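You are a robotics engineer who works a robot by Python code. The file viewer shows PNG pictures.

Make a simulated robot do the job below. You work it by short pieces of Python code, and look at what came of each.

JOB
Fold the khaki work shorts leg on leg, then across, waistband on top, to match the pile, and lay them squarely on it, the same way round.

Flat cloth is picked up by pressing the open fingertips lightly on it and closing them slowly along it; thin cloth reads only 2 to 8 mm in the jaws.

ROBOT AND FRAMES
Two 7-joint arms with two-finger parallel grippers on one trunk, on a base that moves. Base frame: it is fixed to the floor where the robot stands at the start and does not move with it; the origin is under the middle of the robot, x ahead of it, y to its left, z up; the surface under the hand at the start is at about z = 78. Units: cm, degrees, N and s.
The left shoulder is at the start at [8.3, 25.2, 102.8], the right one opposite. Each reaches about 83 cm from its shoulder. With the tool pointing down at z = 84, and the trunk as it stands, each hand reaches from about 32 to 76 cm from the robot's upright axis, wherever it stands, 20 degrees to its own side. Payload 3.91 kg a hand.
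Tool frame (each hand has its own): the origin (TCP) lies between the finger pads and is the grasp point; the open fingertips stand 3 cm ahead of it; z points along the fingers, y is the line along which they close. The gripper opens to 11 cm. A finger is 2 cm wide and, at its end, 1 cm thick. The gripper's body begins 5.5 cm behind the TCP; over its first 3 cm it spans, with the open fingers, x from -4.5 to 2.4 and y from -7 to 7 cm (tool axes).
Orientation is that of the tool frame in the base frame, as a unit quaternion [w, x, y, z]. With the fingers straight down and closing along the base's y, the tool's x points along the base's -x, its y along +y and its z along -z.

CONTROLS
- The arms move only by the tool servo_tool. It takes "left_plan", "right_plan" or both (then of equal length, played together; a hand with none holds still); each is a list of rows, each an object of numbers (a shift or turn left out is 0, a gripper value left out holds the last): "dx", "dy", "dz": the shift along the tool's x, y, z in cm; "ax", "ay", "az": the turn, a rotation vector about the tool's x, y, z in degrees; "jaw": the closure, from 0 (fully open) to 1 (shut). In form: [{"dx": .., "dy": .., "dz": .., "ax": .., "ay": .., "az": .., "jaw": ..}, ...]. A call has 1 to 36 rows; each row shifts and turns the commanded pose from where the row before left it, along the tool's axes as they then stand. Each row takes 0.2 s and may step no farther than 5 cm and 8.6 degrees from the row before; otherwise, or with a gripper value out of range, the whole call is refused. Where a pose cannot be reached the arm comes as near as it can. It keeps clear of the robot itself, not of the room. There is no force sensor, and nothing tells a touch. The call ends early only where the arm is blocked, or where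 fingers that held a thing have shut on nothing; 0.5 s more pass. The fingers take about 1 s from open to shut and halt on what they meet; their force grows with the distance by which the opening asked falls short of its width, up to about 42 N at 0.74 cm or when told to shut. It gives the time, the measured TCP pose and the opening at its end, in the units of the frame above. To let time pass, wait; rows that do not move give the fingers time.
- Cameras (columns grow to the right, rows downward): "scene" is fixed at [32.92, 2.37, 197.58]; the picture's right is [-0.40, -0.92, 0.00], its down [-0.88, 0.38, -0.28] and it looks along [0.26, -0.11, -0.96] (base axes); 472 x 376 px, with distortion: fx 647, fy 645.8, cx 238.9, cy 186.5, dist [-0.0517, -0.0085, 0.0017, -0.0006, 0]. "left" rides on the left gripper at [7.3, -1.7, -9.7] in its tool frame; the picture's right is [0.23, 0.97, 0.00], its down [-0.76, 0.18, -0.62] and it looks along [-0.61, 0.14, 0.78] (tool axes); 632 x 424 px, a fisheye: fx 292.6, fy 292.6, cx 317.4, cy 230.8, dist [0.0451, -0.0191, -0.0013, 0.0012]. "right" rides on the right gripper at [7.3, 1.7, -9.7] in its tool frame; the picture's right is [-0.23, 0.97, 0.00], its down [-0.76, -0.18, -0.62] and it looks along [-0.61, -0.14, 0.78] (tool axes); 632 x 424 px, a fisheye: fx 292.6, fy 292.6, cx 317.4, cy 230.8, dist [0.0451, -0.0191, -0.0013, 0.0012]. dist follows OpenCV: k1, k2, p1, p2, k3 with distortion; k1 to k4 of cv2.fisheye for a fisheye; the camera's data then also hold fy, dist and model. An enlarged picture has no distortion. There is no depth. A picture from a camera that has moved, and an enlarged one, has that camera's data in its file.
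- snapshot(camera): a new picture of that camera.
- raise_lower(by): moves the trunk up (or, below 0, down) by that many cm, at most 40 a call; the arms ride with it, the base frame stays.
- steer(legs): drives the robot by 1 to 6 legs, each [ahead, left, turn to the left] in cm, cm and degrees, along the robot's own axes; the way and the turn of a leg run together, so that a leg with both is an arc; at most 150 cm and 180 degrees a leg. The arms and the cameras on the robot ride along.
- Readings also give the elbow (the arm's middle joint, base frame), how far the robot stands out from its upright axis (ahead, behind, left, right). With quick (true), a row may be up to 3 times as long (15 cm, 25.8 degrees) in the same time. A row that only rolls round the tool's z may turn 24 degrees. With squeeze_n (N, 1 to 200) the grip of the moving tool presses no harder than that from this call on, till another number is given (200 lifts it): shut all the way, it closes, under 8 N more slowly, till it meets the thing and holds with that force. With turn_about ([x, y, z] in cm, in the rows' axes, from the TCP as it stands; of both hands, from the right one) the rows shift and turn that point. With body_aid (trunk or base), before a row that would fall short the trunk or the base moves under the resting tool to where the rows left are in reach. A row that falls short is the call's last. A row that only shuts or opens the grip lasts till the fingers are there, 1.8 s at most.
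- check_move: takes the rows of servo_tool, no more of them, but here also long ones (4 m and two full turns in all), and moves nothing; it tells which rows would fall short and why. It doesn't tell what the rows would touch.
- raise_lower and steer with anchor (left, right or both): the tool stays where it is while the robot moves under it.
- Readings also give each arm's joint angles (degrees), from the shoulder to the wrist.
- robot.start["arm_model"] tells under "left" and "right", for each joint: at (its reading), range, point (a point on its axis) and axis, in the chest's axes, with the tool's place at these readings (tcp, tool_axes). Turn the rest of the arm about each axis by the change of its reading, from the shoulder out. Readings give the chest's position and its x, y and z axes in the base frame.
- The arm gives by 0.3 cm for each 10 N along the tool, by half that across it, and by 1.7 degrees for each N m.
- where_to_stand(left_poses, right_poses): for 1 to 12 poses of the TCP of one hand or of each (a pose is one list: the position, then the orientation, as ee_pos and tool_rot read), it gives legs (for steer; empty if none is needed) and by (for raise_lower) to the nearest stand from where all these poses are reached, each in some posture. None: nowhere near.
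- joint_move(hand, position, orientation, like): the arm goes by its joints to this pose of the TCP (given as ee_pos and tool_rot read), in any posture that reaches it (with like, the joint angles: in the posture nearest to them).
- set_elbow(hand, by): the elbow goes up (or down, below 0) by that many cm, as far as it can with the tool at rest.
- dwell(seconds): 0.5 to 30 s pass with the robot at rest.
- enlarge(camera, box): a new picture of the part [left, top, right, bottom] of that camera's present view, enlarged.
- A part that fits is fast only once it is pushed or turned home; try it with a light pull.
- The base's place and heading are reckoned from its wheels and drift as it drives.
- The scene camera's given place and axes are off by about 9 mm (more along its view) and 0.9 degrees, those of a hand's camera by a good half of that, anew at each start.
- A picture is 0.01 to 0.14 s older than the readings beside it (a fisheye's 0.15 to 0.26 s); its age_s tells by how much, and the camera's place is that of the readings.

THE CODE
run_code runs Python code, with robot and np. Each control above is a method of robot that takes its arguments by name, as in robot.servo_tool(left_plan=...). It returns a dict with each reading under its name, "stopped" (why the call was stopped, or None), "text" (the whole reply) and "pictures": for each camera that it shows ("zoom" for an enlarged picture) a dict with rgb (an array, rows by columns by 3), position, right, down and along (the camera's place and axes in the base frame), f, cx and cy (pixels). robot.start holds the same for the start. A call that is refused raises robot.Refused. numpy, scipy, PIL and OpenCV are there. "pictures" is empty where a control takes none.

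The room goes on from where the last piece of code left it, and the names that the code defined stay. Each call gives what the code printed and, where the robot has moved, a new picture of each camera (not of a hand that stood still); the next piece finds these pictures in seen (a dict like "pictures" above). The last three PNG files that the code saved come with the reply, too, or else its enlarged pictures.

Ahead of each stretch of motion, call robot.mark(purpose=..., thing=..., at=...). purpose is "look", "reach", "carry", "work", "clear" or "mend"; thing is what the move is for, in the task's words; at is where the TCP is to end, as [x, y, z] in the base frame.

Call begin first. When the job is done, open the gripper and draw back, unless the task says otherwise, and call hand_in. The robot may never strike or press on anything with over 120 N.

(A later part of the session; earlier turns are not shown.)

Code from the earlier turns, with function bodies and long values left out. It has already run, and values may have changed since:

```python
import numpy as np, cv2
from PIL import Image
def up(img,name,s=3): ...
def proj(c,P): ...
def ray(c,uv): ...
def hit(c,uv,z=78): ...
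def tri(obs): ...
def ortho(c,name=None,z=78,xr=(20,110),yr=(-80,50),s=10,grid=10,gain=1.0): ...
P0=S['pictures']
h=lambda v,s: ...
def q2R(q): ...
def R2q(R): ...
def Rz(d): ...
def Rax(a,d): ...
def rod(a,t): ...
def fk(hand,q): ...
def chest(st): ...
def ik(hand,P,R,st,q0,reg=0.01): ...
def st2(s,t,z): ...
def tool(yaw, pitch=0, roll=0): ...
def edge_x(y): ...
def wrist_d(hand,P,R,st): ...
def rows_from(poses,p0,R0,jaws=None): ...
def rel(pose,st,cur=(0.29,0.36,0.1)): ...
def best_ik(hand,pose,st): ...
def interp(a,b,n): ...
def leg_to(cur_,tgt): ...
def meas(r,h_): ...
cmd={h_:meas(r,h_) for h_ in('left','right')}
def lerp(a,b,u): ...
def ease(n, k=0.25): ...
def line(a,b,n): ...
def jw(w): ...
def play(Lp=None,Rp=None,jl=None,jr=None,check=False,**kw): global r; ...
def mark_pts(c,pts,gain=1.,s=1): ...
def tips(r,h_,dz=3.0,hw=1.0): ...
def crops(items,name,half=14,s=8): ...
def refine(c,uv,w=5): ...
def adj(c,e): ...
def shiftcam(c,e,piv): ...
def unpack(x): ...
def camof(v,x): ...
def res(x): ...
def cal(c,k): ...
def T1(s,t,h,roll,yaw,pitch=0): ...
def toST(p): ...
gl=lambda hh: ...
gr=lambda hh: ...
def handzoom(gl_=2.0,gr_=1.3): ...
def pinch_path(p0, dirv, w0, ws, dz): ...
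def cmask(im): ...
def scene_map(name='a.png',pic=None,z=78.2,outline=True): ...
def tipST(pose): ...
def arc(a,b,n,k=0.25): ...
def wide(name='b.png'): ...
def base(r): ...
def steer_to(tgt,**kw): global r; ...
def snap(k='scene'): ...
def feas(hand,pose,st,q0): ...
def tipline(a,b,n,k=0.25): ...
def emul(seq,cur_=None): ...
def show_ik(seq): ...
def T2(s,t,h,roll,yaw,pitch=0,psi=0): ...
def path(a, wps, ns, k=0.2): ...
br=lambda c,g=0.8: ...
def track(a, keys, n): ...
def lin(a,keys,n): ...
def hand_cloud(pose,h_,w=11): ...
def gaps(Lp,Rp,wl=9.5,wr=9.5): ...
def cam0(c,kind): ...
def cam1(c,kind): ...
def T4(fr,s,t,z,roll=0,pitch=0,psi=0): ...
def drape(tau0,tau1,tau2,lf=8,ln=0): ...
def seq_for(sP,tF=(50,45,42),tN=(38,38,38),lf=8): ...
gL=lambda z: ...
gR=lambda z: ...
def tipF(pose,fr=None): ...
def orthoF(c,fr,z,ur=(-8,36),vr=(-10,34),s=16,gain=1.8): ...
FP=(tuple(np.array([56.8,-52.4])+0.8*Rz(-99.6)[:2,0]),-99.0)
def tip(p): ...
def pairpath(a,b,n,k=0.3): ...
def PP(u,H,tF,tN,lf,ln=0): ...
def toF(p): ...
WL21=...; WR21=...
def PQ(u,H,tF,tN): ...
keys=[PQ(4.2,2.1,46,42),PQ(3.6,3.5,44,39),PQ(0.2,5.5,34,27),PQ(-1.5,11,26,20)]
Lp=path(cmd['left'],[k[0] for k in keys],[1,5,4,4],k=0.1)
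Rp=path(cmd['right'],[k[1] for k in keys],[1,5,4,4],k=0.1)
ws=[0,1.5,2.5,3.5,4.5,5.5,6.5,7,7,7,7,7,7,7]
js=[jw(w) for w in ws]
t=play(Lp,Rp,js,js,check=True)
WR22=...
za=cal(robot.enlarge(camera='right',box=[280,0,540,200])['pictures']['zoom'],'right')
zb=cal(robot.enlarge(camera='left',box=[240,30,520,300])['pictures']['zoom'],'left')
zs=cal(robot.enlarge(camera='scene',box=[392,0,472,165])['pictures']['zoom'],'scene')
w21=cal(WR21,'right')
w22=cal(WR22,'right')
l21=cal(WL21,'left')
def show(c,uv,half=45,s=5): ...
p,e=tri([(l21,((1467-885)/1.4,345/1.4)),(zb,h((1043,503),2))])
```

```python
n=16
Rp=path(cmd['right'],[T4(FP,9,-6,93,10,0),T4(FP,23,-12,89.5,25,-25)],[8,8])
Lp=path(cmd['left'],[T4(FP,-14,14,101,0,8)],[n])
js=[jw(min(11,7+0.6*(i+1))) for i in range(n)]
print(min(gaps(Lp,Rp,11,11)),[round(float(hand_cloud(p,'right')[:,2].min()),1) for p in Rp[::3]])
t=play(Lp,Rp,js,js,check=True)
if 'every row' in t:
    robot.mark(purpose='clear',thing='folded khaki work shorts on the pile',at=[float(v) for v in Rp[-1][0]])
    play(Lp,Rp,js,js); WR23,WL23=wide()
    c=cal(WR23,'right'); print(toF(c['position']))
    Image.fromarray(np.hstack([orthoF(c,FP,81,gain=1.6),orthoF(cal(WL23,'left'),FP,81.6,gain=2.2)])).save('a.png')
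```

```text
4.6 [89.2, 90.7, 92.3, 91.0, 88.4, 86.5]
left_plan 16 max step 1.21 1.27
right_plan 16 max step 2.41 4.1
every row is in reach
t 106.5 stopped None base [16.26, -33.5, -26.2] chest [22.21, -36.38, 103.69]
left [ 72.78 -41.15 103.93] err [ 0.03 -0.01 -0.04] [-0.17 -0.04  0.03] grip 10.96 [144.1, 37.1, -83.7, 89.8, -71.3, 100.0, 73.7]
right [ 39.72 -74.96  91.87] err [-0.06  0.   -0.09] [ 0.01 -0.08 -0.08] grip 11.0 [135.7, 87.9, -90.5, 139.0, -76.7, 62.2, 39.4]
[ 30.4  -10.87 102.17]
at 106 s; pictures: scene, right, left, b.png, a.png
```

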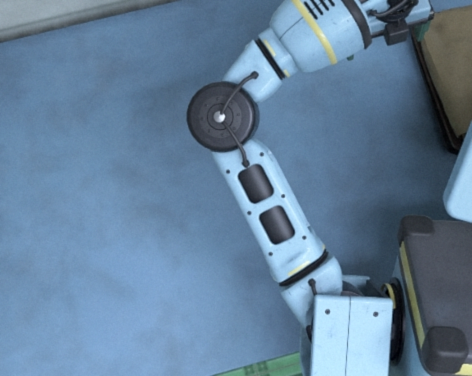

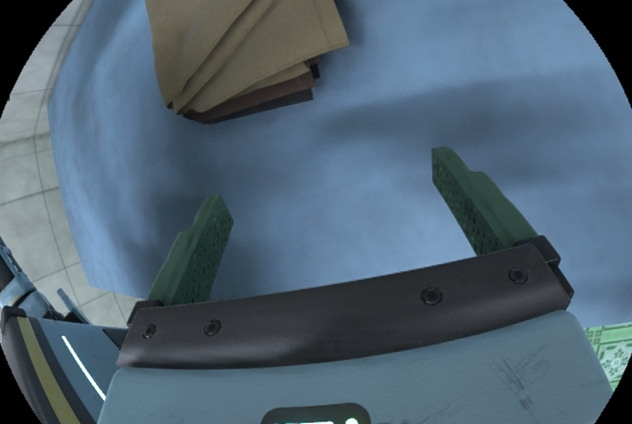

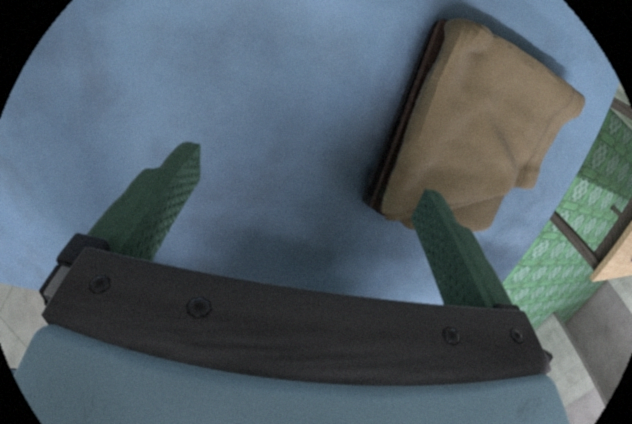

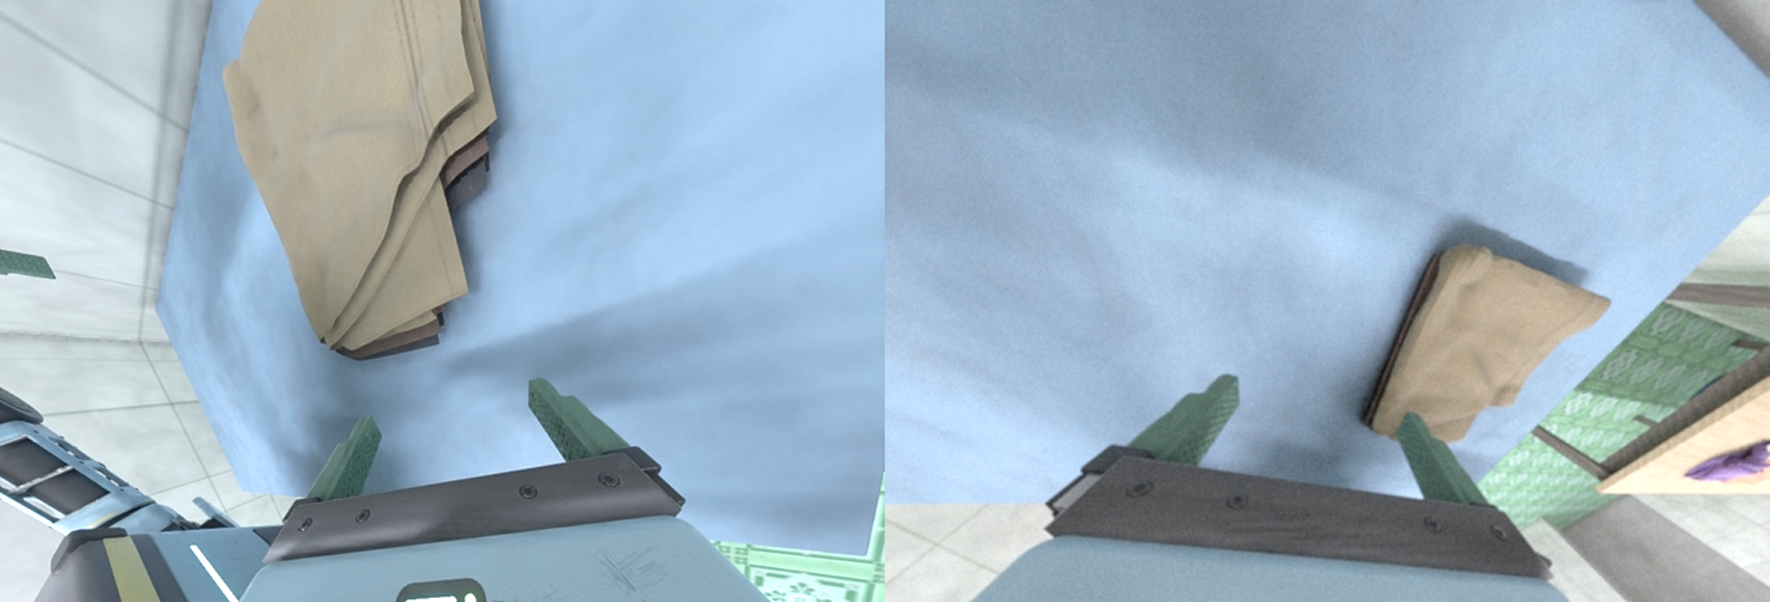

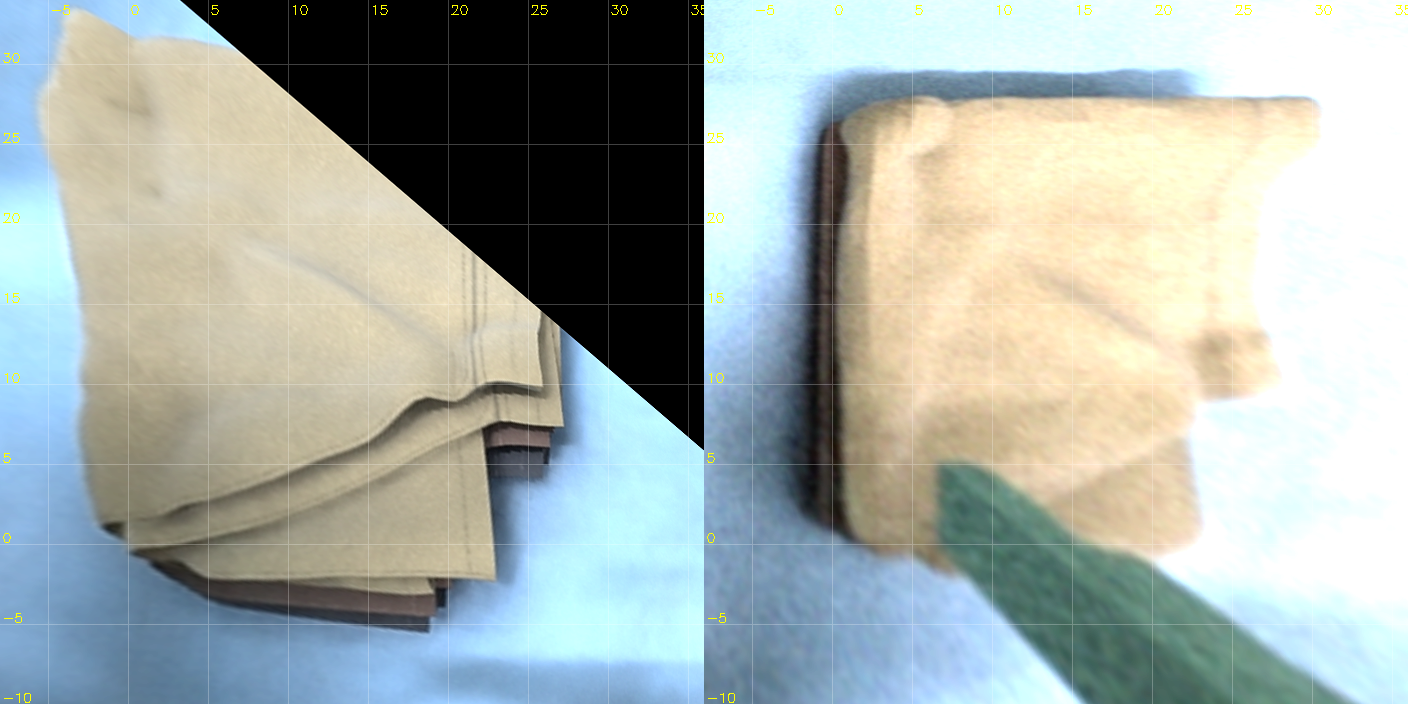

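```python
z=robot.enlarge(camera='right',box=[150,0,380,135])['pictures']['zoom']
up(br(z,.75),'a.png',2)
im=np.hstack([ortho(cal(P0['scene'],'scene'),None,z=80,xr=(48,88),yr=(-75,-45),s=14,grid=5,gain=1.5),ortho(cal(seen['scene'],'scene'),None,z=80,xr=(48,88),yr=(-75,-45),s=14,grid=5,gain=1.5)])
Image.fromarray(im).save('b.png')
```

```text
at 106 s; pictures: a.png, b.png
```

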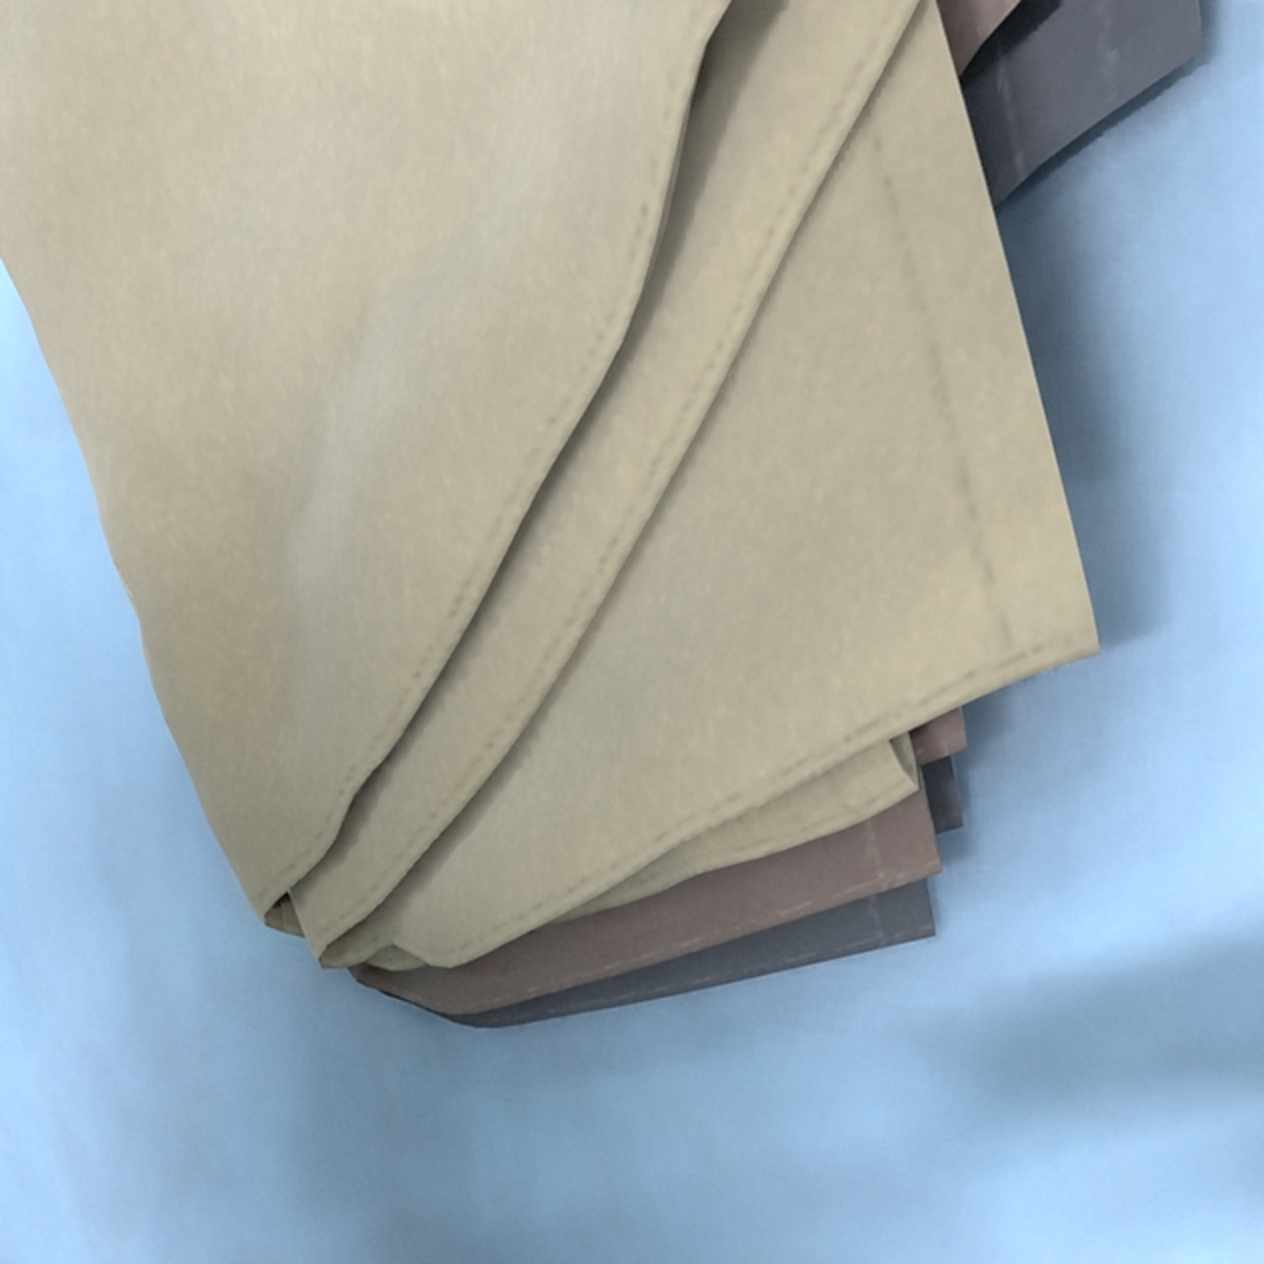

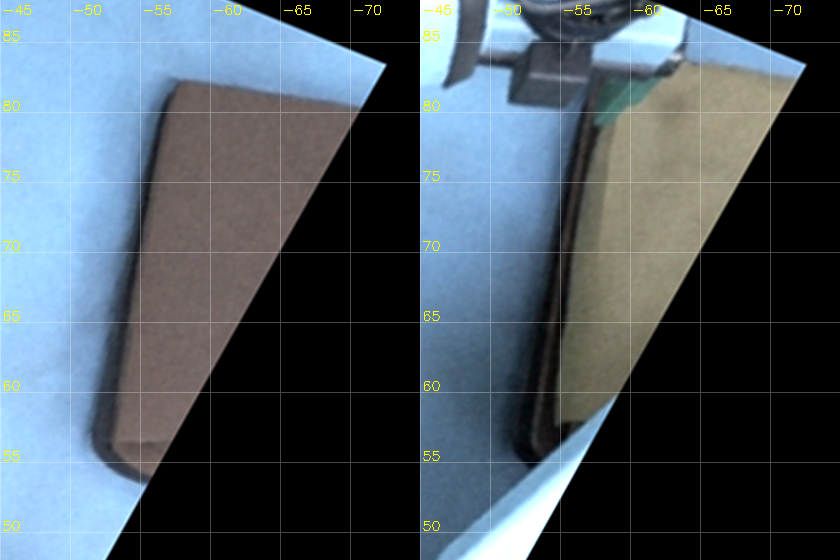

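Request:
hand_in()

```text
Handed in.
```

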